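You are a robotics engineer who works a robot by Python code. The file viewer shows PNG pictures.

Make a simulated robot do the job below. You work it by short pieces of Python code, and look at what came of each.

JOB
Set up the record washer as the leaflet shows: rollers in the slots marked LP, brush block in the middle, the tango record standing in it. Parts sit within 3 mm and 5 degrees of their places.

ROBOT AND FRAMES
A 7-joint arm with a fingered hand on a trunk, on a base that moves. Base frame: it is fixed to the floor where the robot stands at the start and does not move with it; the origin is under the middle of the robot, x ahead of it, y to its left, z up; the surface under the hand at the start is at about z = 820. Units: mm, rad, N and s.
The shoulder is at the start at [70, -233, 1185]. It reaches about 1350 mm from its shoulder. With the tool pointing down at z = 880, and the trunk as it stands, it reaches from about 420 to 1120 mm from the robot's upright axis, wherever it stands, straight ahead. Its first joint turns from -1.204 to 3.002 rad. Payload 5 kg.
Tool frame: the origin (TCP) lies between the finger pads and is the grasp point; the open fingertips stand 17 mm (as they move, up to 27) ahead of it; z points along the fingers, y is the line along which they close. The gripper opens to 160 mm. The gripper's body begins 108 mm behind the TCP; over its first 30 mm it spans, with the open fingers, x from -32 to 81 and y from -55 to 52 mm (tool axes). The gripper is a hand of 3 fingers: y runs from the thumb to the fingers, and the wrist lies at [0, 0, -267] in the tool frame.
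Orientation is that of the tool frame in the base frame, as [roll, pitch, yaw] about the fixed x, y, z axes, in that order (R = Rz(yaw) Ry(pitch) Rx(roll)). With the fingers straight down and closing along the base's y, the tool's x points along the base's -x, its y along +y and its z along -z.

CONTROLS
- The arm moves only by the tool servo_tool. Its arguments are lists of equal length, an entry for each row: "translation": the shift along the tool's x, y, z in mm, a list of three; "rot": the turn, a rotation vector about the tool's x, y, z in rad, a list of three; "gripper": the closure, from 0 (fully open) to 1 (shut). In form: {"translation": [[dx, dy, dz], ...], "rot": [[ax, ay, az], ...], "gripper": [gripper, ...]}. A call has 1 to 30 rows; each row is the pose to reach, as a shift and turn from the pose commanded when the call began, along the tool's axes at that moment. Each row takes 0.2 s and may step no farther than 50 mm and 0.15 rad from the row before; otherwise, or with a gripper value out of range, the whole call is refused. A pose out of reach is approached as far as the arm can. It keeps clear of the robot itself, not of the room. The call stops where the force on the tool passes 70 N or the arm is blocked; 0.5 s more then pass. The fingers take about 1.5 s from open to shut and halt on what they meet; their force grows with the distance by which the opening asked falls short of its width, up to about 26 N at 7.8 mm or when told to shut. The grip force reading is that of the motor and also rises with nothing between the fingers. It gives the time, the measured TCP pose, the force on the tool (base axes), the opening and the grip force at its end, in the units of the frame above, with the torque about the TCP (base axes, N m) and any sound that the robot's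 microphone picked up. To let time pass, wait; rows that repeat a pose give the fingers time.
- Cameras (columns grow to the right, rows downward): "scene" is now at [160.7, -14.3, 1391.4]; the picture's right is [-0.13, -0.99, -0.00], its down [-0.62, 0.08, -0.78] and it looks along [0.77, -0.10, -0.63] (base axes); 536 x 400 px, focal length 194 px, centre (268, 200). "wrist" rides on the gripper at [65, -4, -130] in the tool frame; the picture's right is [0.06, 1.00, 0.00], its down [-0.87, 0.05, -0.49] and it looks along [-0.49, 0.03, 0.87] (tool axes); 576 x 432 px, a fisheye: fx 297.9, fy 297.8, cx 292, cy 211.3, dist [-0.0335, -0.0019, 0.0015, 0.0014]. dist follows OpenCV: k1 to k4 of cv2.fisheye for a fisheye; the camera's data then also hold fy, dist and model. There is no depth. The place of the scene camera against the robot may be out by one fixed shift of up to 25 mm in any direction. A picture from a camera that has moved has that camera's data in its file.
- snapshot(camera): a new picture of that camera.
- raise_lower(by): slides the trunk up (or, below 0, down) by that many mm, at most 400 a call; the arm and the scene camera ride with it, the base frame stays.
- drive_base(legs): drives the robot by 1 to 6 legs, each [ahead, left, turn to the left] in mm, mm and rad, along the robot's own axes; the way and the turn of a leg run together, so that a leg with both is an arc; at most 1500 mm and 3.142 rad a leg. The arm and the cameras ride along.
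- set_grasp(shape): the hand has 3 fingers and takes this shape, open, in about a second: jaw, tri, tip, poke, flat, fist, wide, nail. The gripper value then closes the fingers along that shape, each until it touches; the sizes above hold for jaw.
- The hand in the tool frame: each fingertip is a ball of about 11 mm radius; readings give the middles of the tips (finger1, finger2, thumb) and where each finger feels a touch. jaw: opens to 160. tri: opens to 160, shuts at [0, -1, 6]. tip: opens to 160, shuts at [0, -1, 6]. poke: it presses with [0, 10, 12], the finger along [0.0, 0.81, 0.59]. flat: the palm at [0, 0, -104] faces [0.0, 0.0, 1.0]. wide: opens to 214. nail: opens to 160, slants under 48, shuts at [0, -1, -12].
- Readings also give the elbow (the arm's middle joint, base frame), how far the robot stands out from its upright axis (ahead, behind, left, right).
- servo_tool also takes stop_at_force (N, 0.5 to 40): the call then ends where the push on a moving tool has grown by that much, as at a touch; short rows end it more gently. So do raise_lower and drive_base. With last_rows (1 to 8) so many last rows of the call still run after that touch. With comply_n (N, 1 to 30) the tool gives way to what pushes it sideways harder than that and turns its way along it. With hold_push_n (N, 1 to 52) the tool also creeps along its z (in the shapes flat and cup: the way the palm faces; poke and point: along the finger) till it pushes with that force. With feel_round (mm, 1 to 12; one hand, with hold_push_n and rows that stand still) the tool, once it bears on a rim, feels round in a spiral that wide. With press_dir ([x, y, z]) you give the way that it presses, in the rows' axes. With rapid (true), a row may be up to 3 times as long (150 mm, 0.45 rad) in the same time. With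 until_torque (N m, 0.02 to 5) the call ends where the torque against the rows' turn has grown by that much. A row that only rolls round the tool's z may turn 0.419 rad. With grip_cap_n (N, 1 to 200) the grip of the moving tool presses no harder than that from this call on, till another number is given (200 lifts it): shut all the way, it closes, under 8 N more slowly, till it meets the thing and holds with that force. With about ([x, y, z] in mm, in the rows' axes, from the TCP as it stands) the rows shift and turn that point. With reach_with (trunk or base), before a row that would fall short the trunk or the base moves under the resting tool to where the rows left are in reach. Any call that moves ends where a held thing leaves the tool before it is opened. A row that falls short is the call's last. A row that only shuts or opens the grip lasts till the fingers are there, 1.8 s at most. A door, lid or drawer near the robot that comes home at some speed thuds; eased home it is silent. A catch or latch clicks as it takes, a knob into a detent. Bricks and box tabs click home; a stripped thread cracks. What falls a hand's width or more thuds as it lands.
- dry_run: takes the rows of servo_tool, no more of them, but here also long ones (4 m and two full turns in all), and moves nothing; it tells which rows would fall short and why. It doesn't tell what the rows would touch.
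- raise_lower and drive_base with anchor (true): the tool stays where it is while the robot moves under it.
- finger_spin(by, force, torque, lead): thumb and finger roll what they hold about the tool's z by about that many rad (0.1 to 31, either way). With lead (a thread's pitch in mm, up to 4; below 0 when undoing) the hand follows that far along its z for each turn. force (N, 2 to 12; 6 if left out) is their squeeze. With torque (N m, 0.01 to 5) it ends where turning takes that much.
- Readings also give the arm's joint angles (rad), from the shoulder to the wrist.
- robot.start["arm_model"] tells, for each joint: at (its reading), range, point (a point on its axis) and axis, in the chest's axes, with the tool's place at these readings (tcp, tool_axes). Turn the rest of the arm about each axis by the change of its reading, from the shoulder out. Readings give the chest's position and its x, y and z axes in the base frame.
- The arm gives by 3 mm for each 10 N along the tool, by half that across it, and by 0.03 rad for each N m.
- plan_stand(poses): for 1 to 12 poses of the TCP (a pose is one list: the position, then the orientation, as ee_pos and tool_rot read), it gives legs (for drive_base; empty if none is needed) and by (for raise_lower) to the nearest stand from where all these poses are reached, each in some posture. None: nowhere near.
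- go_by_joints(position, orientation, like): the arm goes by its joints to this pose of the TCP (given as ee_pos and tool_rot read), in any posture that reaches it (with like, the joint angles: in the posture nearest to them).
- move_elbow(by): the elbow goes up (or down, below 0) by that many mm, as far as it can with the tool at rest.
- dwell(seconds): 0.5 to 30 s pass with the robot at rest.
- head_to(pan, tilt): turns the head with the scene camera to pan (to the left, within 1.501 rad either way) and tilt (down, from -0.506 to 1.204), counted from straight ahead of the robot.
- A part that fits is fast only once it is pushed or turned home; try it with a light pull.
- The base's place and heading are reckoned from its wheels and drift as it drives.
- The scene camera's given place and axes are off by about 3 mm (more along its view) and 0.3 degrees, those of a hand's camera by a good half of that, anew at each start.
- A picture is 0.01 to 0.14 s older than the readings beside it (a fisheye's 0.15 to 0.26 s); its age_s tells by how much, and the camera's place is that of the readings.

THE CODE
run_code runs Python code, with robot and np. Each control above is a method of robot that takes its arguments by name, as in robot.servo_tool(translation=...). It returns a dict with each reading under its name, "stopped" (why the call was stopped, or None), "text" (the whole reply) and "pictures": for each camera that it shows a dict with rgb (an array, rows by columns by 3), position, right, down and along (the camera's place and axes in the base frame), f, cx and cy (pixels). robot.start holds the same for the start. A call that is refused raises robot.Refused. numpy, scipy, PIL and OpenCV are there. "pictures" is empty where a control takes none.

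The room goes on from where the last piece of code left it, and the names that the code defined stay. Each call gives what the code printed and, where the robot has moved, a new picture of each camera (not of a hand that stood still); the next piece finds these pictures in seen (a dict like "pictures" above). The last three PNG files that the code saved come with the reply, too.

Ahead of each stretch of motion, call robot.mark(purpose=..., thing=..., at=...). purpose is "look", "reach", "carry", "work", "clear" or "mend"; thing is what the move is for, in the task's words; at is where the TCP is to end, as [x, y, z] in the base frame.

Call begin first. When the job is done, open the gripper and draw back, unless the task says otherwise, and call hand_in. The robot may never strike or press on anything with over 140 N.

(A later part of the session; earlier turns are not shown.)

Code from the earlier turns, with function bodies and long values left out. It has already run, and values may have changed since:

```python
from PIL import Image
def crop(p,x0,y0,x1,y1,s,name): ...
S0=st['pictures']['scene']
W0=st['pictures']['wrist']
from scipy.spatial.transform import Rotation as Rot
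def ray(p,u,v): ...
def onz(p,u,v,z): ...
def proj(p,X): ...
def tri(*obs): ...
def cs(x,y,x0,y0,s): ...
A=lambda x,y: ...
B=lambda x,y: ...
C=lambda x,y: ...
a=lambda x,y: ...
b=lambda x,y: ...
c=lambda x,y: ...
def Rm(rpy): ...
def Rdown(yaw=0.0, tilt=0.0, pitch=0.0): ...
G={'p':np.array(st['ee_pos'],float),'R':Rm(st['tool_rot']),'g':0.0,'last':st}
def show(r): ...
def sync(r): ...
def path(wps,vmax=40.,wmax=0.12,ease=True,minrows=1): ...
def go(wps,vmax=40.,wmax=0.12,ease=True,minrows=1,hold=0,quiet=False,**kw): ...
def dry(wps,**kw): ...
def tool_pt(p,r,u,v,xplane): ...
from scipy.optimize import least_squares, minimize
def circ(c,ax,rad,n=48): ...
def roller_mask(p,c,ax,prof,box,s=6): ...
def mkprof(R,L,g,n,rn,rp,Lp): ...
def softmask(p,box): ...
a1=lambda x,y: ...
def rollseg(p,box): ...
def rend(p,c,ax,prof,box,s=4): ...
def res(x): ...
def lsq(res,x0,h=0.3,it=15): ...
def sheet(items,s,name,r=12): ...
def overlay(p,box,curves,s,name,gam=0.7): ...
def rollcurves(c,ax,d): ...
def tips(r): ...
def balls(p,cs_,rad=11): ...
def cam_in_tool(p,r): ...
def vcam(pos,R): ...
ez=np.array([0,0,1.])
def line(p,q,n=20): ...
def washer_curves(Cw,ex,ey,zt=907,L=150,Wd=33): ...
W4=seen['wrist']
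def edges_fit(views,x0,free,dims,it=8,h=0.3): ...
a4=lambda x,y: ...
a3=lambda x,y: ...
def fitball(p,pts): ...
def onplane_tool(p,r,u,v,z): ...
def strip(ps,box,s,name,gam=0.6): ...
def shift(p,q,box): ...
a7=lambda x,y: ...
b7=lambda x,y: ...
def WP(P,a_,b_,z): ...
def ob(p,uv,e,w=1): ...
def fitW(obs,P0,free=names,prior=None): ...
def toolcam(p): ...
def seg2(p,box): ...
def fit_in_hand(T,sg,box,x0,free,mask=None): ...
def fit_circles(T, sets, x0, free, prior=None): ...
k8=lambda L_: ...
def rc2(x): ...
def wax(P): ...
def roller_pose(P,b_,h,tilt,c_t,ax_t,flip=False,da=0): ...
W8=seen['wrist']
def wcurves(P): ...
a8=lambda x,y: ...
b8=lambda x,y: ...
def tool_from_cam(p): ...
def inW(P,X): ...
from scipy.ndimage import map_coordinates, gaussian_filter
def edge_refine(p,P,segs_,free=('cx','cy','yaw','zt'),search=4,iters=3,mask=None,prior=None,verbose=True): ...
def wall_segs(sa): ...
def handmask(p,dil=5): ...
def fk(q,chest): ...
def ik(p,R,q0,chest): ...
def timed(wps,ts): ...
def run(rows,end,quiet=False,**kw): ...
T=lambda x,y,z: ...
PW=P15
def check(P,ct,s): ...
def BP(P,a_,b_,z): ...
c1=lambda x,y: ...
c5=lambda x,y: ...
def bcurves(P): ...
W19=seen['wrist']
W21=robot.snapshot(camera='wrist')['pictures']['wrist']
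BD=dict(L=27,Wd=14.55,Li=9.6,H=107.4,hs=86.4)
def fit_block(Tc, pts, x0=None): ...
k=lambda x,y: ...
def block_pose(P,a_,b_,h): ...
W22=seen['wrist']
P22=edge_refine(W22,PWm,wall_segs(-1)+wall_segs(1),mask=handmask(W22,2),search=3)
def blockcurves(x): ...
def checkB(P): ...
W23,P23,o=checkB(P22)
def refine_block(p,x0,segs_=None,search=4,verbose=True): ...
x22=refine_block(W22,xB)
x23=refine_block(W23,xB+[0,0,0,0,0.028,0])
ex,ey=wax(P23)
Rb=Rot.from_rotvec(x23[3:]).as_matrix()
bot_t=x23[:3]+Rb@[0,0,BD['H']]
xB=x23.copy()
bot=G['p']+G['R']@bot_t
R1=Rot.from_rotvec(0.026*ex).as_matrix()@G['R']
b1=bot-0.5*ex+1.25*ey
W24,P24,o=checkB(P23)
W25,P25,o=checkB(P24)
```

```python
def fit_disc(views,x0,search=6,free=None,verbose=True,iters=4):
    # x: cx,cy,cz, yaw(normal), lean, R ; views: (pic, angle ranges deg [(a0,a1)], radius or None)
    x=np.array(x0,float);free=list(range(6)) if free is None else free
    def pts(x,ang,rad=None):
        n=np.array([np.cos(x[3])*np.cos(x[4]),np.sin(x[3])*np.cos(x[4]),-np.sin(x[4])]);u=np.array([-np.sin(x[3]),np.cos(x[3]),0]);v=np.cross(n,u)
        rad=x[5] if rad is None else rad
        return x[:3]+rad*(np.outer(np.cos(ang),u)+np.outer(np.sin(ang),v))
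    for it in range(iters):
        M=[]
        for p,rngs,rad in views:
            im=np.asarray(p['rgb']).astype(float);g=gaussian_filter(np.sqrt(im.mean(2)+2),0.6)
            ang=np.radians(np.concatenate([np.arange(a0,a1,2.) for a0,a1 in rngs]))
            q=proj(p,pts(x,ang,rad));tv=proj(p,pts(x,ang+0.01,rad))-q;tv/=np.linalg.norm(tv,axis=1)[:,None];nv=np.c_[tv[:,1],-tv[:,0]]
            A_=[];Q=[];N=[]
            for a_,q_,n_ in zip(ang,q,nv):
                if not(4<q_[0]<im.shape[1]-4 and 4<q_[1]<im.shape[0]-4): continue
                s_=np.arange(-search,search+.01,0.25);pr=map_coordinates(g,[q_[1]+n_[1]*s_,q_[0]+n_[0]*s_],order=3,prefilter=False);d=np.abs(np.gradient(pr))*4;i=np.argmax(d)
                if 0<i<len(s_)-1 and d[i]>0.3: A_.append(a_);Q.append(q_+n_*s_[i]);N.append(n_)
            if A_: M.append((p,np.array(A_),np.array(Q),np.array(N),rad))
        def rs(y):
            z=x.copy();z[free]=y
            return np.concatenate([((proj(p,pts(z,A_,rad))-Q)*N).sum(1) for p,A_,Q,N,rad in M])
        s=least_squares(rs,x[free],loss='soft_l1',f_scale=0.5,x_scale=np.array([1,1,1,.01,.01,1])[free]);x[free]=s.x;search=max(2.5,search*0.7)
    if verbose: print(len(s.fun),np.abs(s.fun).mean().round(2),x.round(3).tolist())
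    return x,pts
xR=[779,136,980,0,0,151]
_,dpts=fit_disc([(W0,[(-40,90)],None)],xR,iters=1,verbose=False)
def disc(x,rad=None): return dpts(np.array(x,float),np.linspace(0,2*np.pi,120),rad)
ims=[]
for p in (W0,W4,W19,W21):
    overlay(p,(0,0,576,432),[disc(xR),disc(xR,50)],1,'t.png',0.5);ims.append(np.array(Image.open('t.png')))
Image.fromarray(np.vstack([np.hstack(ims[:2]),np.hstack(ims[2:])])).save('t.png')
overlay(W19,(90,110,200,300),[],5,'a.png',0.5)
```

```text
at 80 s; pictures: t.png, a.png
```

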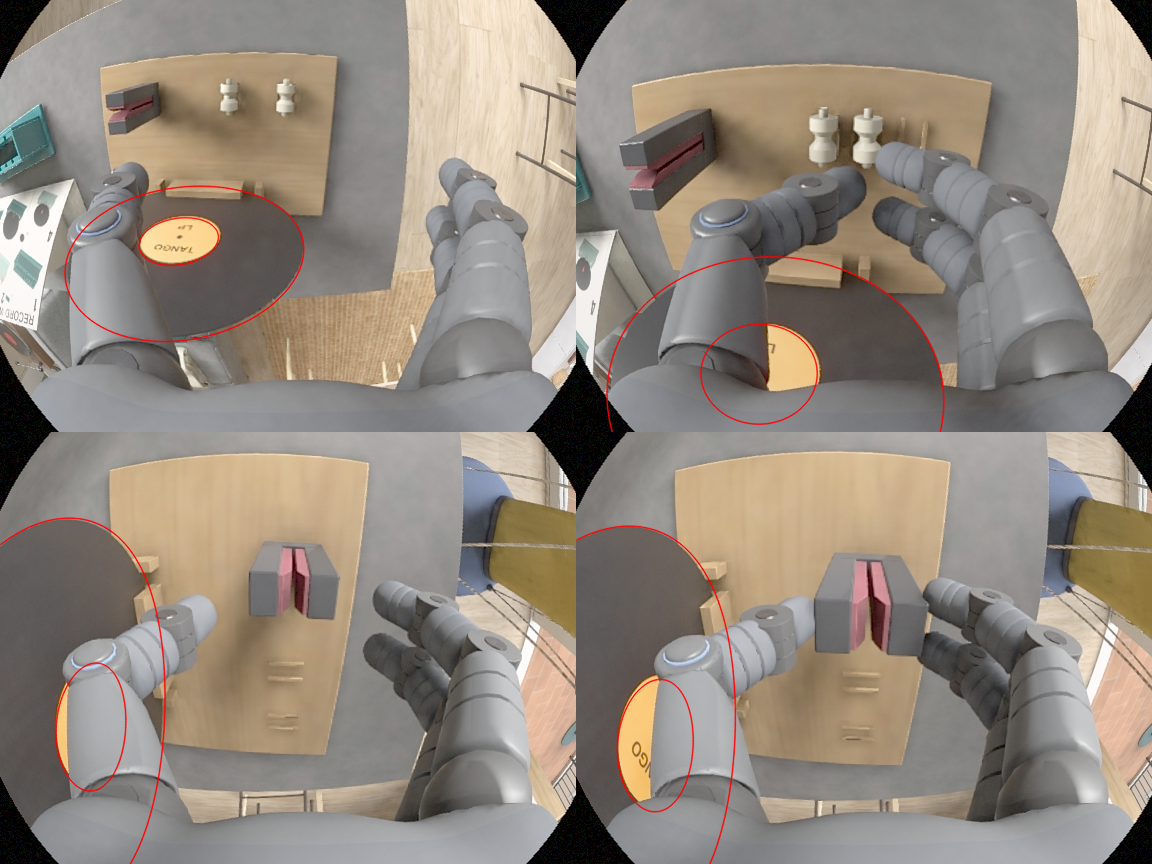

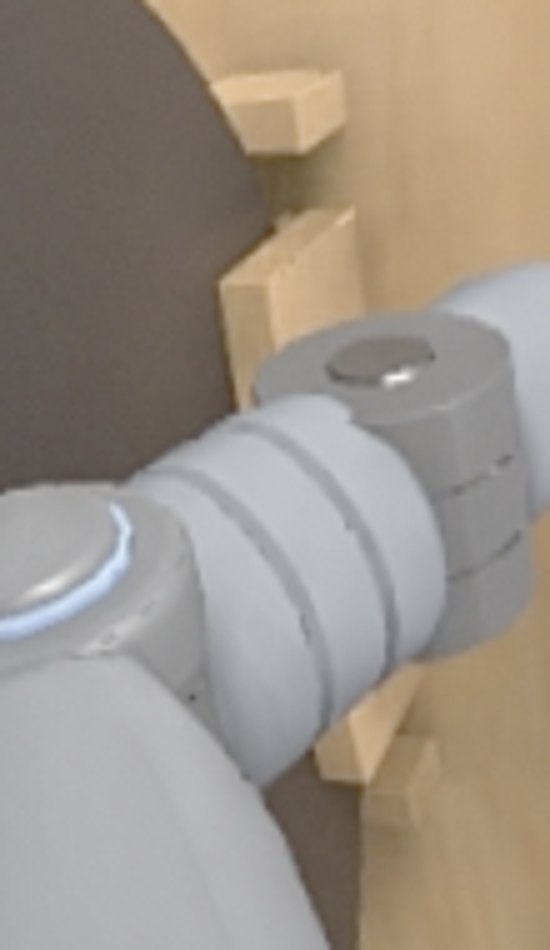

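```python
xR,_=fit_disc([(W0,[(-50,95)],None),(W4,[(-52,-12)],None),(W19,[(172,232)],None),(W21,[(172,232)],None),(W0,[(-150,150)],50),(W21,[(60,190)],50)],xR)
xR2,_=fit_disc([(S0,[(-50,30),(70,230)],None)],xR,free=[1,2],search=3)
# where it will stand in the washer
rn=7.2;print('centre above rim',np.sqrt((xR[5]+rn)**2-PW['s1']**2)-PW['dep']+4, 'bottom',np.sqrt((xR[5]+rn)**2-PW['s1']**2)-PW['dep']+4-xR[5],'block slot bottom',-81+21)
def leaf():
    for nm,o_ in [('BL',[(W0,*C(220,447)),(W8,277,234.5)]),]:
        print(nm,tri(*o_),inW(P25,tri(*o_)[0]))
leaf()
print([inW(P25,X) for X in ([778,-168,819],[931,-144,1085])])
```

```text
334 0.77 [780.264, 136.146, 976.5, 0.021, -0.007, 150.448]
119 0.55 [780.264, 134.111, 984.132, 0.021, -0.007, 150.448]
centre above rim 96.46089549295513 bottom -53.98702910173611 block slot bottom -60
BL (array([ 774.31, -159.2 ,  826.19]), [1.6, 1.6]) [116.06 174.5  -86.56]
[array([117.58, 165.08, -93.75]), array([271.94, 152.45, 172.25])]
at 80 s; pictures: none, as the robot has not moved
```

```python
robot.mark(purpose='clear',thing='brush block',at=[703,-356,975])
r=robot.servo_tool(translation=[[0,0,0]]*2,rot=[[0,0,0]]*2,gripper=[0.62,0.56]);G['g']=0.56;print(r['opening'],r['force'],r.get('touch'),r.get('heard'))
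W26=robot.snapshot(camera='wrist')['pictures']['wrist']
P26=edge_refine(W26,P25,wall_segs(-1)+wall_segs(1),mask=handmask(W26,2),search=3)
x26=refine_block(W26,xB,segs_=[('Wd,-L,15','Wd,-L,0'),('Wd,L,22','Wd,L,0'),('Wd,-L,0','-Wd,-L,0'),('-Wd,-L,0','-Wd,-Li,0'),('-Wd,L,0','-Wd,Li,0'),('Wd,L,0','-Wd,L,0')])
pt,Rt=tool_from_cam(W26);print('block top in washer',inW(P26,pt+Rt@x26[:3]))
overlay(W26,(225,70,365,240),[pt+c_@Rt.T for c_ in blockcurves(xB)],6,'a.png',0.55)
robot.mark(purpose='reach',thing='tango record',at=[780,136,1117])
p0=G['p'].copy();R0=G['R'];yR=np.radians(90.6)
wps=[(p0+36*ez,R0,0.56),([722,-255,1075],Rdown(np.radians(100)),0.6),([766,-20,1178],Rdown(np.radians(93)),0.7),([779,115,1180],Rdown(yR),0.74),([780,136,1165],Rdown(yR),0.75)]
rows,end,Y=timed(wps,[3,8,16,21,23])
d=robot.dry_run(**rows);print(d['text'])
if 'every row is in reach' in d['text']: r=run(rows,end)
```

```text
69.7 [0.7, 0.1, -0.7] None None
259 edge pts, mean err 0.39 {'cx': 702.4, 'cy': -356.2, 'yaw': 13.73, 'zt': 911.73}
84 0.53 [-0.491, 1.559, -1.47, -0.019, 0.123, -0.032]
block top in washer [ 0.24  1.15 26.55]
max step 35.2 0.017 0.017
every row is in reach
fingertips at the last pose, as now bent (base frame): [[734.0, 120.0, 1157.0], [733.0, 150.0, 1157.0], [825.0, 137.0, 1158.0]]
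  stopped None
  time_s 86.9
  ee_pos [777.4, 135.9, 1163.9]
  tool_rot [3.137, -0.006, -1.561]
  force [-0.6, 0.7, 0.3]
  moment [0.01, 0.0, -0.02]
  opening 40.9
  grasp_force 0.0
  fingertips [[14.4, 31.3, 7.0], [-14.6, 31.4, 5.4], [-0.9, -33.1, 5.2]]
  joint angles [2.347, 0.003, -2.082, 1.403, -1.234, 0.843, -0.244]
  elbow [485.4, -203.6, 1561.9]
  trunk travel left (down, up) [-573.0, 367.0]
  * joints allow a turn about the tool's z of [3.316, -3.142]
at 87 s; pictures: scene, wrist, a.png
```

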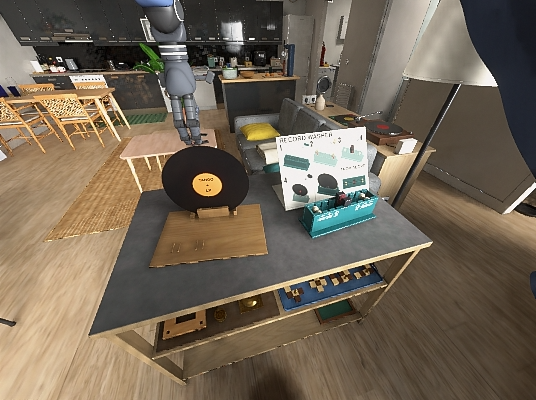

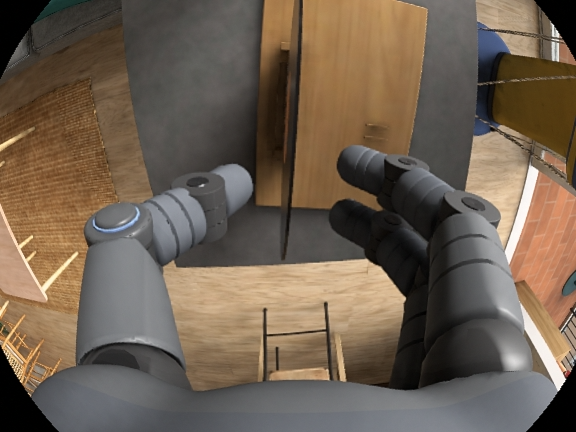

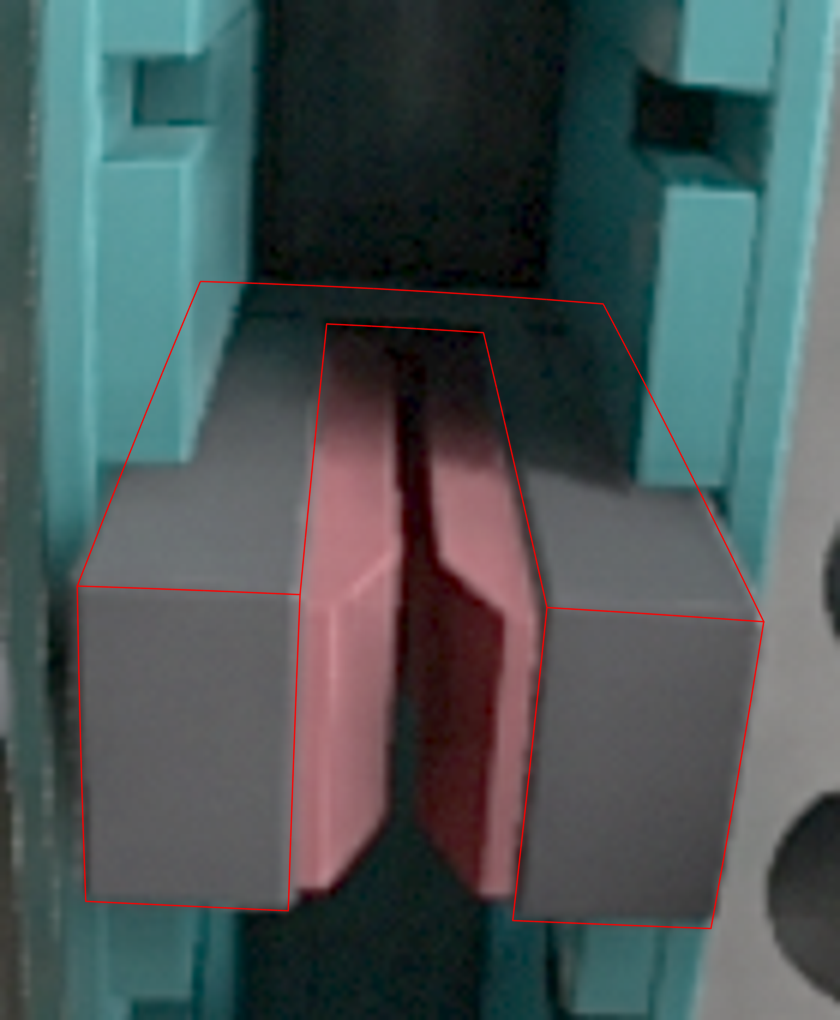

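```python
W27=seen['wrist'];r27=r
pt,Rt=tool_from_cam(W27);print(pt,W27['position'])
im=np.asarray(W27['rgb']).astype(float);im=(255*(im/255)**0.5).astype(np.uint8)
overlay(W27,(260,0,330,270),[disc(xR)],4,'t1.png',0.5);overlay(W27,(260,0,330,270),[],4,'t2.png',0.5)
Image.fromarray(np.hstack([np.array(Image.open('t1.png')),np.array(Image.open('t2.png'))])).save('a.png')
g=np.asarray(W27['rgb']).astype(float).mean(2)
for v in (5,20,40,70,100,130,160,190,220,240,255): print(v,g[v,276:308].astype(int).tolist())
```

```text
[ 779.35  137.32 1164.3 ] [ 783.3   73.3 1295.4]
5 [121, 122, 121, 123, 122, 123, 122, 120, 120, 122, 126, 128, 126, 127, 126, 127, 130, 121, 92, 85, 87, 89, 85, 64, 34, 31, 53, 144, 134, 130, 129, 128]
20 [124, 124, 125, 125, 124, 121, 120, 121, 123, 125, 124, 125, 125, 123, 126, 124, 94, 85, 88, 87, 87, 89, 78, 49, 47, 47, 101, 127, 130, 127, 127, 126]
40 [115, 111, 109, 106, 103, 100, 100, 101, 102, 103, 106, 106, 110, 109, 102, 86, 88, 87, 88, 85, 88, 79, 49, 35, 34, 66, 109, 132, 127, 127, 125, 123]
70 [37, 35, 36, 31, 24, 26, 27, 27, 25, 21, 20, 38, 47, 49, 50, 50, 52, 50, 51, 51, 44, 26, 24, 25, 68, 108, 106, 104, 104, 104, 106, 104]
100 [26, 31, 25, 25, 24, 25, 23, 19, 19, 30, 46, 64, 60, 46, 40, 41, 44, 42, 38, 31, 28, 26, 50, 84, 108, 105, 102, 103, 101, 99, 98, 102]
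130 [29, 26, 25, 24, 22, 20, 19, 19, 28, 56, 68, 59, 36, 35, 36, 35, 36, 27, 23, 23, 29, 89, 98, 97, 98, 98, 96, 94, 92, 94, 96, 96]
160 [35, 31, 32, 31, 31, 32, 32, 38, 65, 41, 32, 33, 33, 32, 30, 26, 22, 19, 55, 95, 110, 104, 102, 101, 100, 100, 99, 98, 100, 101, 103, 104]
190 [93, 94, 93, 94, 92, 70, 61, 58, 59, 59, 58, 58, 54, 26, 16, 24, 47, 95, 107, 106, 103, 102, 100, 99, 99, 97, 97, 99, 100, 100, 100, 97]
220 [75, 75, 75, 73, 65, 54, 49, 50, 51, 51, 33, 12, 14, 31, 55, 74, 71, 71, 68, 69, 68, 69, 69, 69, 69, 69, 69, 68, 69, 67, 66, 67]
240 [84, 85, 84, 81, 68, 58, 57, 56, 51, 36, 29, 43, 79, 81, 80, 81, 81, 79, 80, 79, 81, 81, 82, 82, 80, 82, 82, 81, 81, 79, 79, 79]
255 [82, 80, 80, 79, 69, 54, 42, 34, 34, 60, 76, 81, 81, 81, 80, 79, 78, 79, 78, 78, 77, 80, 79, 81, 80, 79, 79, 77, 78, 79, 79, 79]
at 87 s; pictures: t1.png, t2.png, a.png
```

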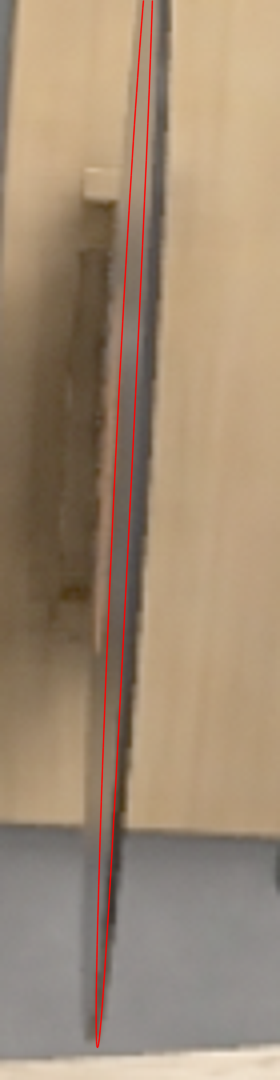

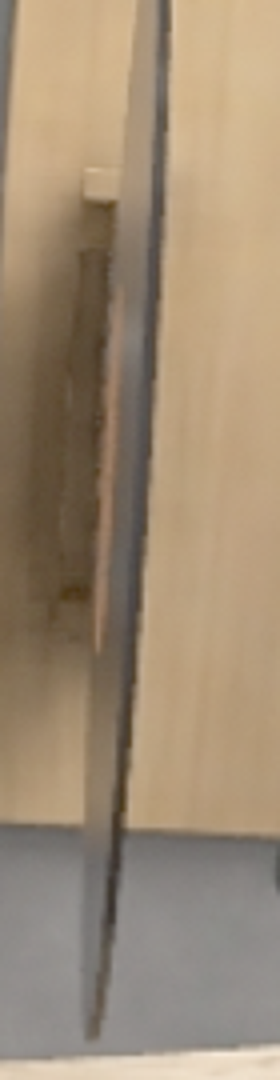

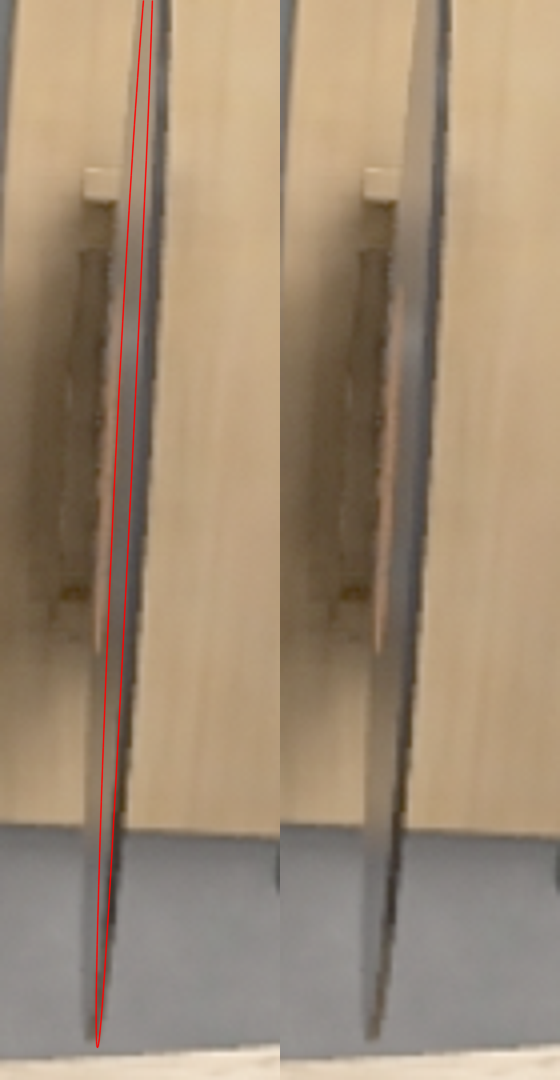

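```python
def fit_edgeon(p,x0,right,left,th=2.1,free=(0,3,4),prior=None):
    x0=np.array(x0,float);free=list(free)
    def nrm(x): return np.array([np.cos(x[3])*np.cos(x[4]),np.sin(x[3])*np.cos(x[4]),-np.sin(x[4])])
    def outl(x):
        q=np.vstack([proj(p,dpts(np.r_[x[:3]+s*nrm(x)*th/2,x[3:]],np.linspace(0,2*np.pi,720))) for s in(1,-1)]);return q
    def rs(y):
        x=x0.copy();x[free]=y;o=[]
        curves=[proj(p,dpts(np.r_[x[:3]+s*nrm(x)*th/2,x[3:]],np.linspace(0,2*np.pi,360))) for s in(1,-1)]
        def cross(v):
            us=[]
            for q in curves:
                d=q[:,1]-v;i=np.where(d[:-1]*d[1:]<=0)[0]
                us+=list(q[i,0]+(q[i+1,0]-q[i,0])*d[i]/(d[i]-d[i+1]))
            return us
        for u,v in right: c_=cross(v);o.append(max(c_)-u if c_ else 0)
        for u,v in left: c_=cross(v);o.append(min(c_)-u if c_ else 0)
        if prior: o+=[(x[i]-m)/s for i,(m,s) in prior.items()]
        return np.array(o)
    s=least_squares(rs,x0[free],x_scale=np.array([1,1,1,.01,.01,1])[free],loss='soft_l1',f_scale=0.5);x=x0.copy();x[free]=s.x;return x,s.fun
right=[(302.4,5),(301.8,20),(301.3,40),(300.0,70),(298.4,100),(296.5,130),(294.2,160),(292.3,190),(289.5,220),(287.2,240),(284.9,255)]
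left=[(293.6,5),(291.6,20),(290.4,40),(280.8,190),(280.3,220),(280.0,240),(280.3,255)]
xr,f=fit_edgeon(W27,[780,136.1,978,0.01,0,150.5],right,left);print(xr.round(4).tolist(),f)
def ntop(x):
    n=np.array([np.cos(x[3])*np.cos(x[4]),np.sin(x[3])*np.cos(x[4]),-np.sin(x[4])]);return n,dpts(x,np.array([np.pi/2]))[0]
n,top=ntop(xr);print('top',top,'in tool',Rt.T@(top-pt),'normal in tool',(Rt.T@n).round(4).tolist())
print('far tangent v',proj(W27,disc(xr))[:,1].max(),'(seen about 259.5)')
```

```text
[781.8496, 136.1, 978.0, 0.0051, -0.0256, 150.5] [-0.21  0.13 -0.02 -0.05 -0.08 -0.03  0.2  -0.2  -0.03  0.18  0.44  0.05  0.42 -0.26  0.21 -0.18 -0.15 -0.25]
top [ 778.    136.08 1128.45] in tool [ 1.    1.19 35.86] normal in tool [0.0049, -0.9995, -0.0303]
far tangent v 262.29058037882396 (seen about 259.5)
at 87 s; pictures: none, as the robot has not moved
```

```python
p0=G['p'].copy();R0=G['R'];R1=R0@Rot.from_rotvec([0,0,0.004]).as_matrix()
r=go([(T(0.8,0.3,28),R1,0.79),(T(0.8,0.3,47),R1,0.88)],vmax=14,quiet=True)
print(r['force'],r['opening'],r.get('touch'))
r=robot.servo_tool(translation=[[0,0,0]],rot=[[0,0,0]],gripper=[1.0],grip_cap_n=12);G['g']=1.0;show(r)
```

```text
[-0.1, 0.5, 0.7] 22.2 None
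  stopped None
  time_s 90.1
  ee_pos [778.9, 135.0, 1116.6]
  tool_rot [3.138, -0.005, -1.56]
  force [-0.3, 0.3, -0.3]
  moment [0.0, 0.02, 0.03]
  opening 0.0
  grasp_force 11.7
  fingertips [[15.6, 9.5, 6.0], [-15.1, 8.5, 6.9], [0.4, -11.4, 4.1]]
  joint angles [2.29, 0.024, -2.068, 1.45, -1.203, 0.768, -0.197]
  elbow [506.0, -214.9, 1539.9]
  trunk travel left (down, up) [-573.0, 367.0]
  * mean force [0.01, -0.07, 0.33]
  * touch [[14.6, 0.7, 5.5], [-15.2, 0.5, 5.9], [0.4, -1.2, 5.3]]
  * joints allow a turn about the tool's z of [3.316, -3.142]
at 90 s; pictures: scene, wrist
```

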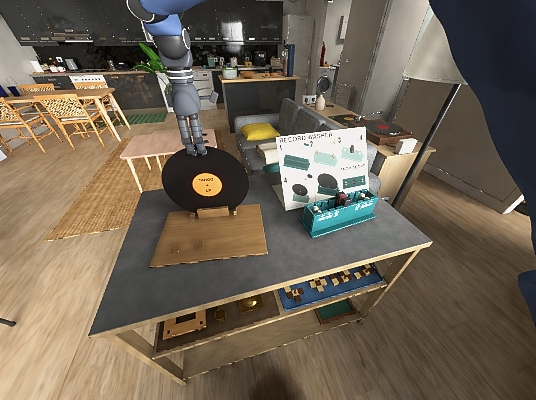

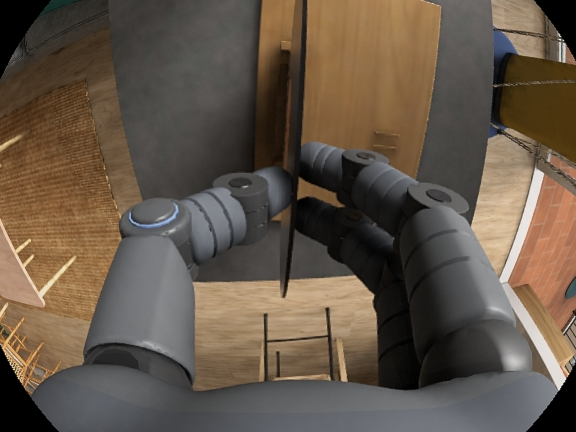

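```python
W28=seen['wrist']
robot.mark(purpose='carry',thing='tango record into the washer',at=[702,-356,1148])
r=go([(G['p']+[0.3,0,22],G['R'],1)],vmax=6,hold=3)
W29=robot.snapshot(camera='wrist')['pictures']['wrist']
strip([W28,W29],(250,130,340,310),5,'a.png')
```

```text
stopped None
  time_s 91.8
  ee_pos [778.3, 133.5, 1139.3]
  tool_rot [3.138, -0.005, -1.56]
  force [-0.3, 0.4, -1.4]
  moment [-0.03, 0.02, 0.01]
  opening 0.0
  grasp_force 11.8
  fingertips [[14.4, 9.9, 6.1], [-15.1, 8.5, 6.9], [0.4, -11.4, 4.1]]
  joint angles [2.314, 0.019, -2.07, 1.429, -1.223, 0.798, -0.222]
  elbow [496.9, -210.2, 1552.7]
  trunk travel left (down, up) [-573.0, 367.0]
  * mean force [0.39, -0.31, -1.3]
  * touch [[14.3, 0.3, 6.8], [-16.0, 1.3, 5.9], [0.2, -1.1, 4.1]]
  * joints allow a turn about the tool's z of [3.316, -3.142]
at 92 s; pictures: scene, wrist, a.png
```

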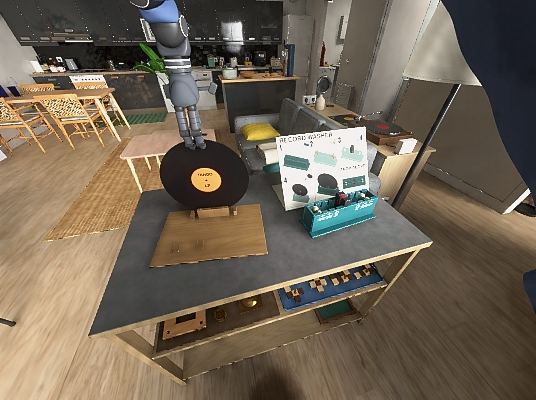

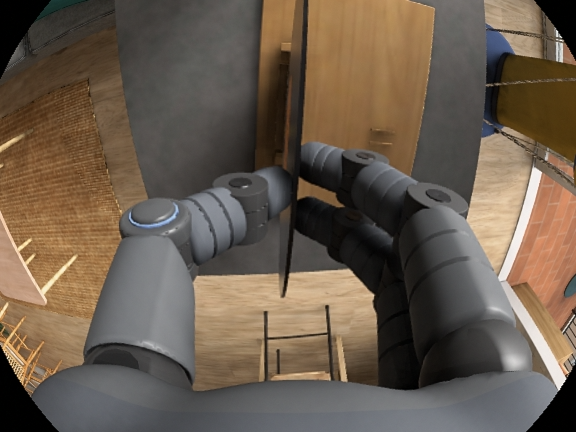

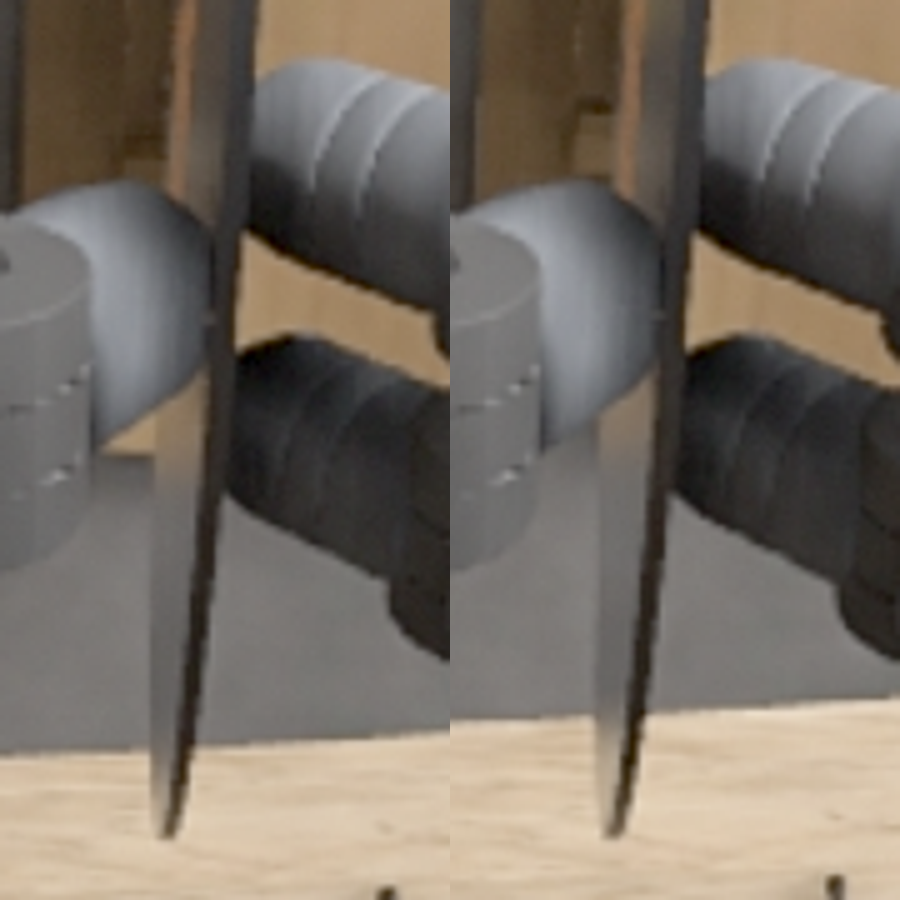

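```python
PWm=dict(P26,cx=702.4,cy=-356.1,yaw=13.75,zt=912.7);ex,ey=wax(PWm)
p0=G['p'].copy();R0=G['R']
RH=Rdown(np.radians(103.75));pH=WP(PWm,-3,0,1250)
wps=[(p0+[0.3,0,38],R0,1),([768,60,1240],Rdown(np.radians(92.5)),1),([728,-170,1268],Rdown(np.radians(99)),1),(WP(PWm,-2,22,1262),Rdown(np.radians(103.4)),1),(pH,RH,1)]
rows,end,Y=timed(wps,[4,9,18,26,30])
d=robot.dry_run(**rows);print(d['text'])
if 'every row is in reach' in d['text']: r=run(rows,end)
```

```text
max step 28.7 0.014 0.014
every row is in reach
fingertips at the last pose, as now bent (base frame): [[694.0, -374.0, 1244.0], [687.0, -345.0, 1244.0], [710.0, -354.0, 1246.0]]
  stopped None
  time_s 98.2
  ee_pos [702.0, -356.2, 1249.6]
  tool_rot [3.141, 0.0, -1.329]
  force [-0.2, 0.2, -1.8]
  moment [-0.02, 0.02, 0.02]
  opening 0.0
  grasp_force 12.3
  fingertips [[14.4, 9.9, 6.1], [-15.1, 8.5, 6.9], [0.4, -11.4, 4.1]]
  joint angles [2.758, 0.564, -2.55, 1.737, -1.318, 0.867, -1.023]
  elbow [279.9, -514.8, 1622.8]
  trunk travel left (down, up) [-573.0, 367.0]
  * touch [[15.5, 0.7, 4.6], [-14.6, 1.6, 5.9], [0.1, -1.1, 4.8]]
  * joints allow a turn about the tool's z of [4.014, -1.92]
at 98 s; pictures: scene, wrist
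```

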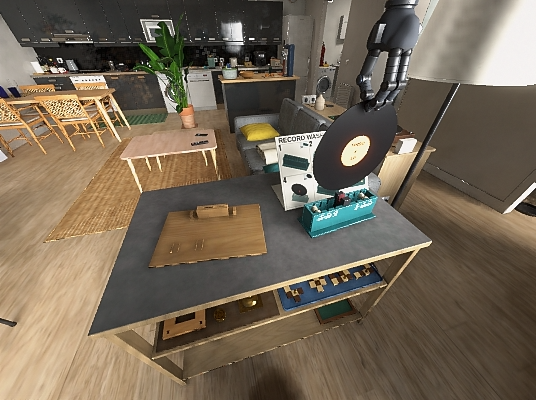

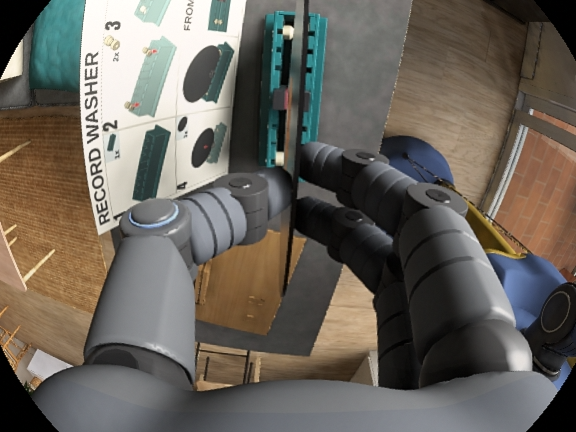

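```python
W30=seen['wrist'];r30=r;S30=seen['scene']
m=handmask(W30,1);m[:,286:308]=True
P30=edge_refine(W30,PWm,wall_segs(-1)+wall_segs(1),mask=m,search=2.5,prior={'zt':(912,1.5)})
overlay(W30,(255,0,335,180),wcurves(P30),6,'t1.png',0.5);overlay(W30,(255,0,335,180),[],6,'t2.png',0.5)
Image.fromarray(np.hstack([np.array(Image.open('t1.png')),np.array(Image.open('t2.png'))])).save('a.png')
overlay(W30,(255,180,335,310),[],7,'b.png',0.5)
overlay(S30,(295,85,415,240),[],6,'c.png',0.6)
g=np.asarray(W30['rgb']).astype(float).mean(2)
for v in (3,8,20,45,60,80,120,135,215,240,255,270,280,290): print(v,g[v,276:314].astype(int).tolist())
```

```text
177 edge pts, mean err 0.4 {'cx': 701.87, 'cy': -358.69, 'yaw': 13.93, 'zt': 906.59}
3 [123, 125, 125, 124, 125, 125, 124, 122, 121, 121, 119, 119, 118, 117, 116, 115, 116, 116, 117, 117, 134, 143, 142, 142, 141, 141, 140, 136, 61, 42, 41, 42, 72, 112, 124, 119, 118, 118]
8 [114, 114, 115, 116, 116, 116, 117, 116, 115, 116, 117, 117, 115, 116, 117, 116, 117, 118, 115, 120, 135, 142, 142, 141, 141, 141, 140, 132, 56, 47, 47, 47, 81, 117, 122, 120, 118, 117]
20 [114, 115, 115, 116, 116, 122, 131, 119, 67, 30, 25, 26, 27, 28, 26, 27, 21, 29, 115, 145, 146, 144, 144, 142, 140, 142, 147, 90, 50, 37, 40, 39, 38, 49, 107, 116, 115, 115]
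45 [113, 113, 113, 114, 124, 95, 70, 40, 10, 8, 13, 13, 13, 10, 7, 33, 115, 117, 115, 115, 118, 118, 119, 119, 123, 119, 79, 36, 38, 40, 37, 41, 85, 117, 113, 113, 112, 94]
60 [109, 110, 111, 111, 110, 105, 38, 8, 9, 12, 13, 13, 9, 10, 34, 74, 69, 72, 77, 78, 83, 85, 87, 90, 88, 63, 33, 32, 34, 32, 49, 83, 114, 110, 111, 113, 100, 100]
80 [104, 105, 117, 87, 43, 13, 4, 7, 7, 7, 7, 3, 36, 81, 107, 106, 92, 93, 88, 84, 80, 76, 75, 67, 49, 30, 31, 32, 30, 62, 103, 105, 104, 103, 89, 82, 105, 119]
120 [61, 54, 40, 12, 6, 10, 14, 12, 12, 54, 98, 118, 101, 104, 115, 121, 117, 112, 106, 107, 104, 67, 38, 26, 27, 26, 42, 76, 101, 100, 98, 85, 84, 101, 118, 92, 79, 81]
135 [68, 38, 18, 5, 7, 6, 6, 10, 40, 84, 99, 94, 93, 95, 95, 91, 91, 88, 89, 83, 68, 35, 28, 28, 28, 43, 86, 107, 103, 103, 89, 92, 111, 135, 89, 76, 77, 79]
215 [88, 93, 93, 94, 91, 77, 74, 75, 74, 72, 73, 71, 70, 63, 35, 10, 11, 13, 12, 8, 1, 0, 2, 2, 3, 2, 3, 3, 5, 5, 8, 11, 11, 8, 8, 8, 9, 10]
240 [116, 111, 111, 106, 92, 92, 94, 94, 91, 93, 91, 79, 38, 15, 8, 17, 50, 104, 117, 115, 115, 116, 114, 114, 115, 118, 121, 124, 130, 119, 93, 70, 78, 82, 83, 86, 85, 71]
255 [106, 105, 103, 95, 82, 83, 82, 83, 84, 87, 50, 12, 6, 8, 36, 77, 112, 107, 105, 105, 107, 107, 115, 110, 72, 70, 72, 77, 80, 79, 79, 81, 82, 83, 82, 81, 82, 81]
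270 [94, 92, 90, 83, 76, 75, 76, 77, 80, 30, 7, 5, 12, 75, 99, 99, 105, 105, 85, 65, 70, 73, 74, 74, 75, 76, 74, 75, 74, 74, 76, 75, 75, 75, 73, 71, 73, 74]
280 [90, 92, 86, 73, 69, 70, 71, 62, 15, 6, 6, 32, 103, 82, 69, 65, 67, 68, 70, 68, 69, 71, 71, 71, 70, 69, 70, 69, 70, 68, 69, 69, 67, 68, 67, 67, 66, 67]
290 [85, 86, 81, 70, 63, 62, 45, 14, 12, 26, 48, 67, 66, 65, 65, 65, 67, 66, 67, 67, 67, 67, 68, 67, 66, 65, 66, 64, 64, 63, 62, 62, 63, 63, 62, 62, 62, 62]
at 98 s; pictures: a.png, b.png, c.png
```

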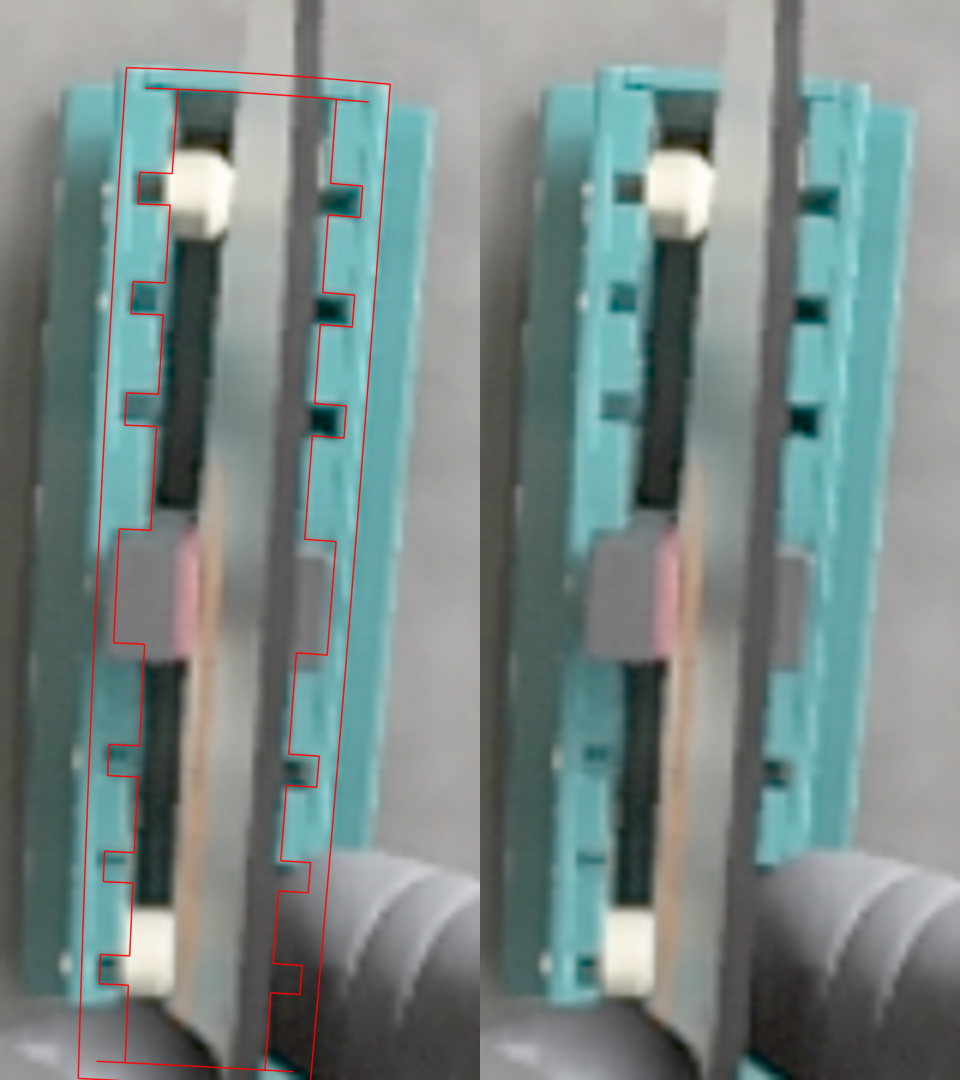

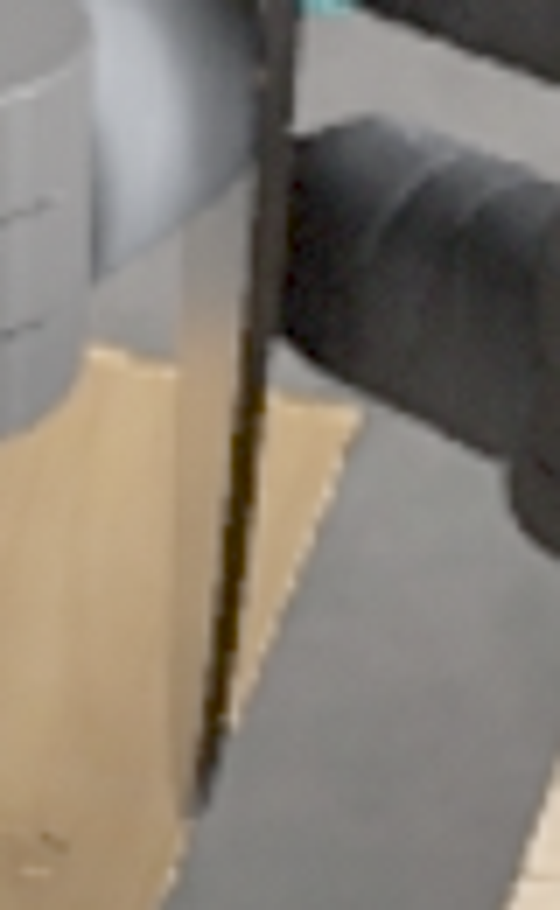

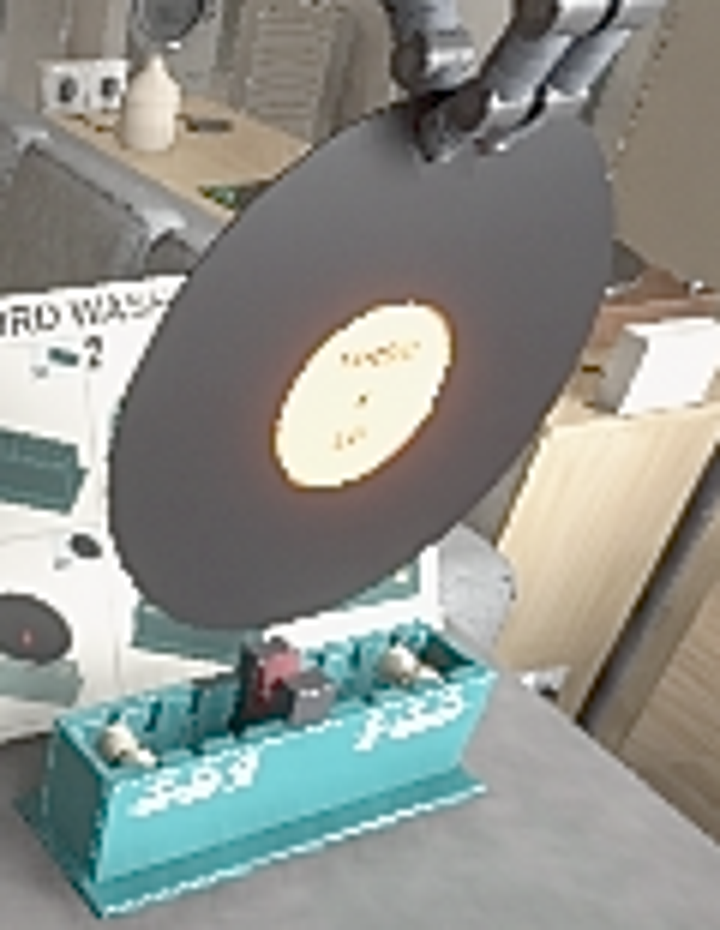

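```python
PS=dict(PWm)
for k_ in ['Wo','Ws','Wi','Lo','Li','s1','s2','s3','mid']: PS[k_]*=0.99
P30=edge_refine(W30,dict(PS,cx=701.9,cy=-358),wall_segs(-1)+wall_segs(1),mask=m,search=2.5,prior={'zt':(912,1.5)})
right=[(308.2,3),(308.1,8),(305.0,80),(302.6,120),(301.5,135),(292.2,240),(290.6,255),(288.7,270),(287.3,280),(285.6,290)]
left=[(295.7,3),(295.5,8),(293.7,20),(291.4,45),(290.1,60),(288.2,80),(285.1,120),(284.1,135),(280.5,215),(279.3,240),(279.2,255),(278.9,270),(278.7,280),(278.8,290)]
pt,Rt=tool_from_cam(W30);print(pt)
c0=pt+Rt@np.array([0,0,139.5])
xr,f=fit_edgeon(W30,np.r_[c0,np.radians(13.8),-0.03,150.5],right,left,th=2.1);print(xr.round(4).tolist(),f)
print('far tangent',proj(W30,disc(xr))[:,1].max(),'seen 295.5')
def recinfo(x,P):
    n,top=ntop(x);bot=dpts(x,np.array([-np.pi/2]))[0]
    print('top',inW(P,top),'centre',inW(P,x[:3]),'bottom',inW(P,bot),'yaw off deg',round(np.degrees(x[3])-P['yaw'],2),'lean deg',round(np.degrees(x[4]),2))
recinfo(xr,P30)
# scene camera: calibrate its shift on the washer, then fit the record in it
def scene_shift(S,P):
    ob_=[(A(383,705),'-Wo,Lo,zt'),(A(315,630),'Wo,Lo,zt')]
xs,_=fit_disc([(S30,[(-170,60),(120,190)],None),(S30,[(0,360)],50)],xr,free=[1,2],search=3)
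print('scene: record centre',inW(P30,xs[:3]))
overlay(S30,(295,85,415,240),wcurves(P30)+[disc(xs),disc(xs,50)],7,'c.png',0.6)
overlay(W30,(255,0,335,300),[disc(xr),disc(xr,50)],4,'a.png',0.5)
```

```text
183 edge pts, mean err 0.39 {'cx': 702.14, 'cy': -359.26, 'yaw': 14.0, 'zt': 910.94}
[ 703.3  -355.01 1250.15]
[704.6959, -355.5116, 1110.6538, 0.2298, -0.0202, 150.5] [-0.06 -0.05 -0.   -0.12 -0.07  0.13  0.07  0.12  0.11  0.09  0.09 -0.3   0.17 -0.02 -0.07  0.15  0.28  0.29 -0.36 -0.04 -0.33 -0.25 -0.05  0.1 ]
far tangent 298.1578507386539 seen 295.5
top [  0.35   3.06 350.18] centre [  3.39   3.02 199.71] bottom [ 6.43  2.97 49.24] yaw off deg -0.84 lean deg -1.16
314 0.65 [704.696, -369.485, 1118.349, 0.23, -0.02, 150.5]
scene: record centre [  0.01 -10.54 207.41]
at 98 s; pictures: c.png, a.png
```

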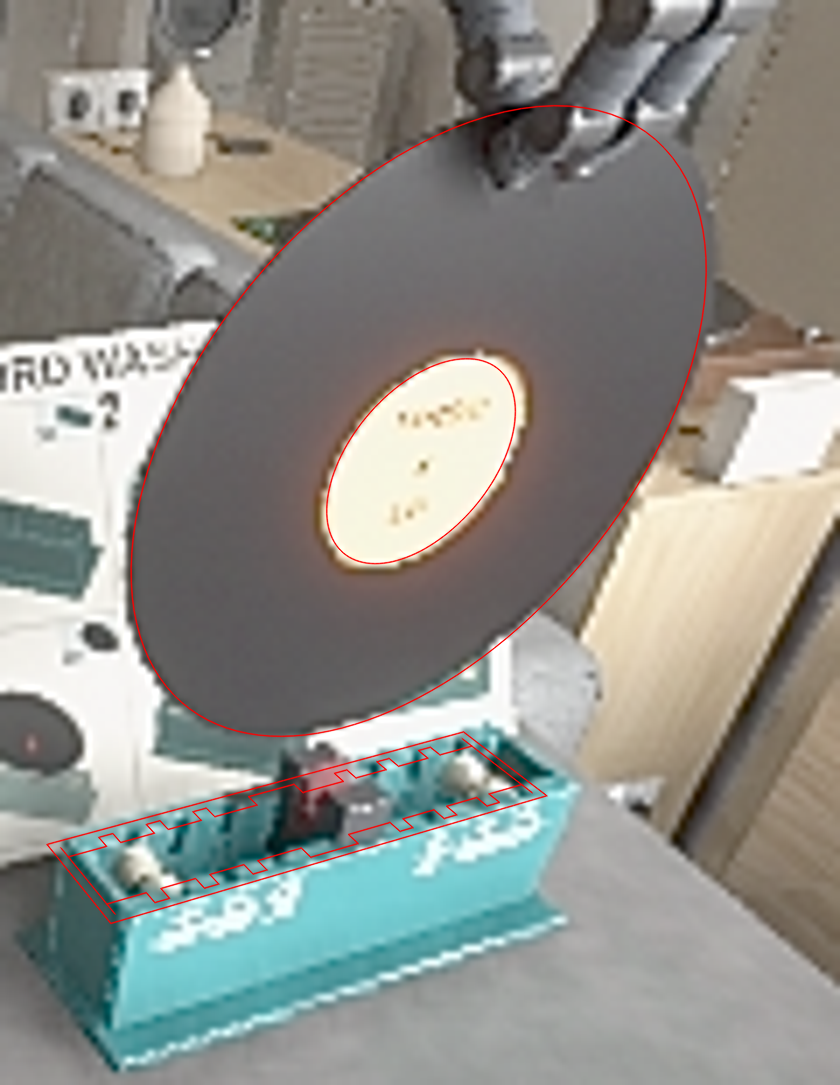

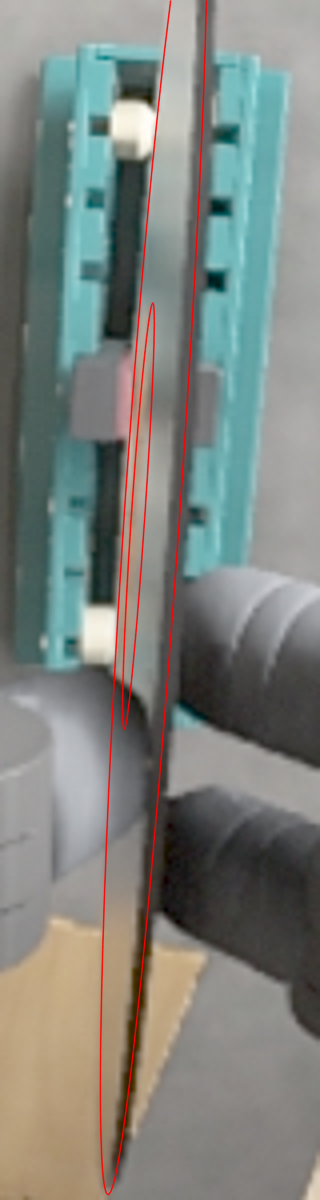

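```python
k7=lambda x,y:np.array(cs(x,y,295,85,7))
spts=[(k7(127,920),'-Wo,Lo,zt'),(k7(54,860),'Wo,Lo,zt'),(k7(582,785),'-Wo,-Lo,zt'),(k7(500,728),'Wo,-Lo,zt'),(k7(140,868),'0,s1,zt-17'),(k7(478,778),'0,-s1,zt-17')]
def shifted(S,d): q=dict(S);q['position']=np.array(S['position'])+d;return q
s=least_squares(lambda d:np.r_[np.concatenate([proj(shifted(S30,d),WP(P30,*eval(e,{},P30)))[0]-uv for uv,e in spts[:4]]),d/15],np.zeros(3));dS=s.x;print(dS,s.fun)
Sx=shifted(S30,dS)
xs,_=fit_disc([(Sx,[(-170,60),(120,190)],None),(Sx,[(0,360)],50)],xr,free=[1,2],search=3)
xs2,_=fit_disc([(Sx,[(-170,60),(120,190)],None)],xr,free=[1,2,5],search=3)
print(inW(P30,xs[:3]),inW(P30,xs2[:3]))
overlay(Sx,(295,85,415,240),wcurves(P30)+[disc(xs),disc(xs,50)],7,'c.png',0.6)
im=np.asarray(W30['rgb']).astype(float)
print([(v,int((im[v,286:296,0]-im[v,286:296,2]).max())) for v in range(70,90,1)])
print(proj(W30,disc(xr,50))[:,1].min())
```

```text
[ 21.39   0.13 -18.14] [ 0.3   0.96  1.08 -2.23 -0.35  1.27 -1.24 -0.01  1.43  0.01 -1.21]
325 0.49 [704.696, -356.928, 1110.98, 0.23, -0.02, 150.5]
142 0.45 [704.696, -355.968, 1113.178, 0.23, -0.02, 147.947]
[  3.05   1.64 200.04] [  3.28   2.57 202.24]
[(70, -1), (71, -1), (72, -3), (73, -2), (74, -1), (75, -1), (76, 0), (77, 8), (78, 18), (79, 24), (80, 27), (81, 29), (82, 31), (83, 33), (84, 33), (85, 34), (86, 36), (87, 40), (88, 46), (89, 50)]
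75.28732906672752
at 98 s; pictures: c.png
```

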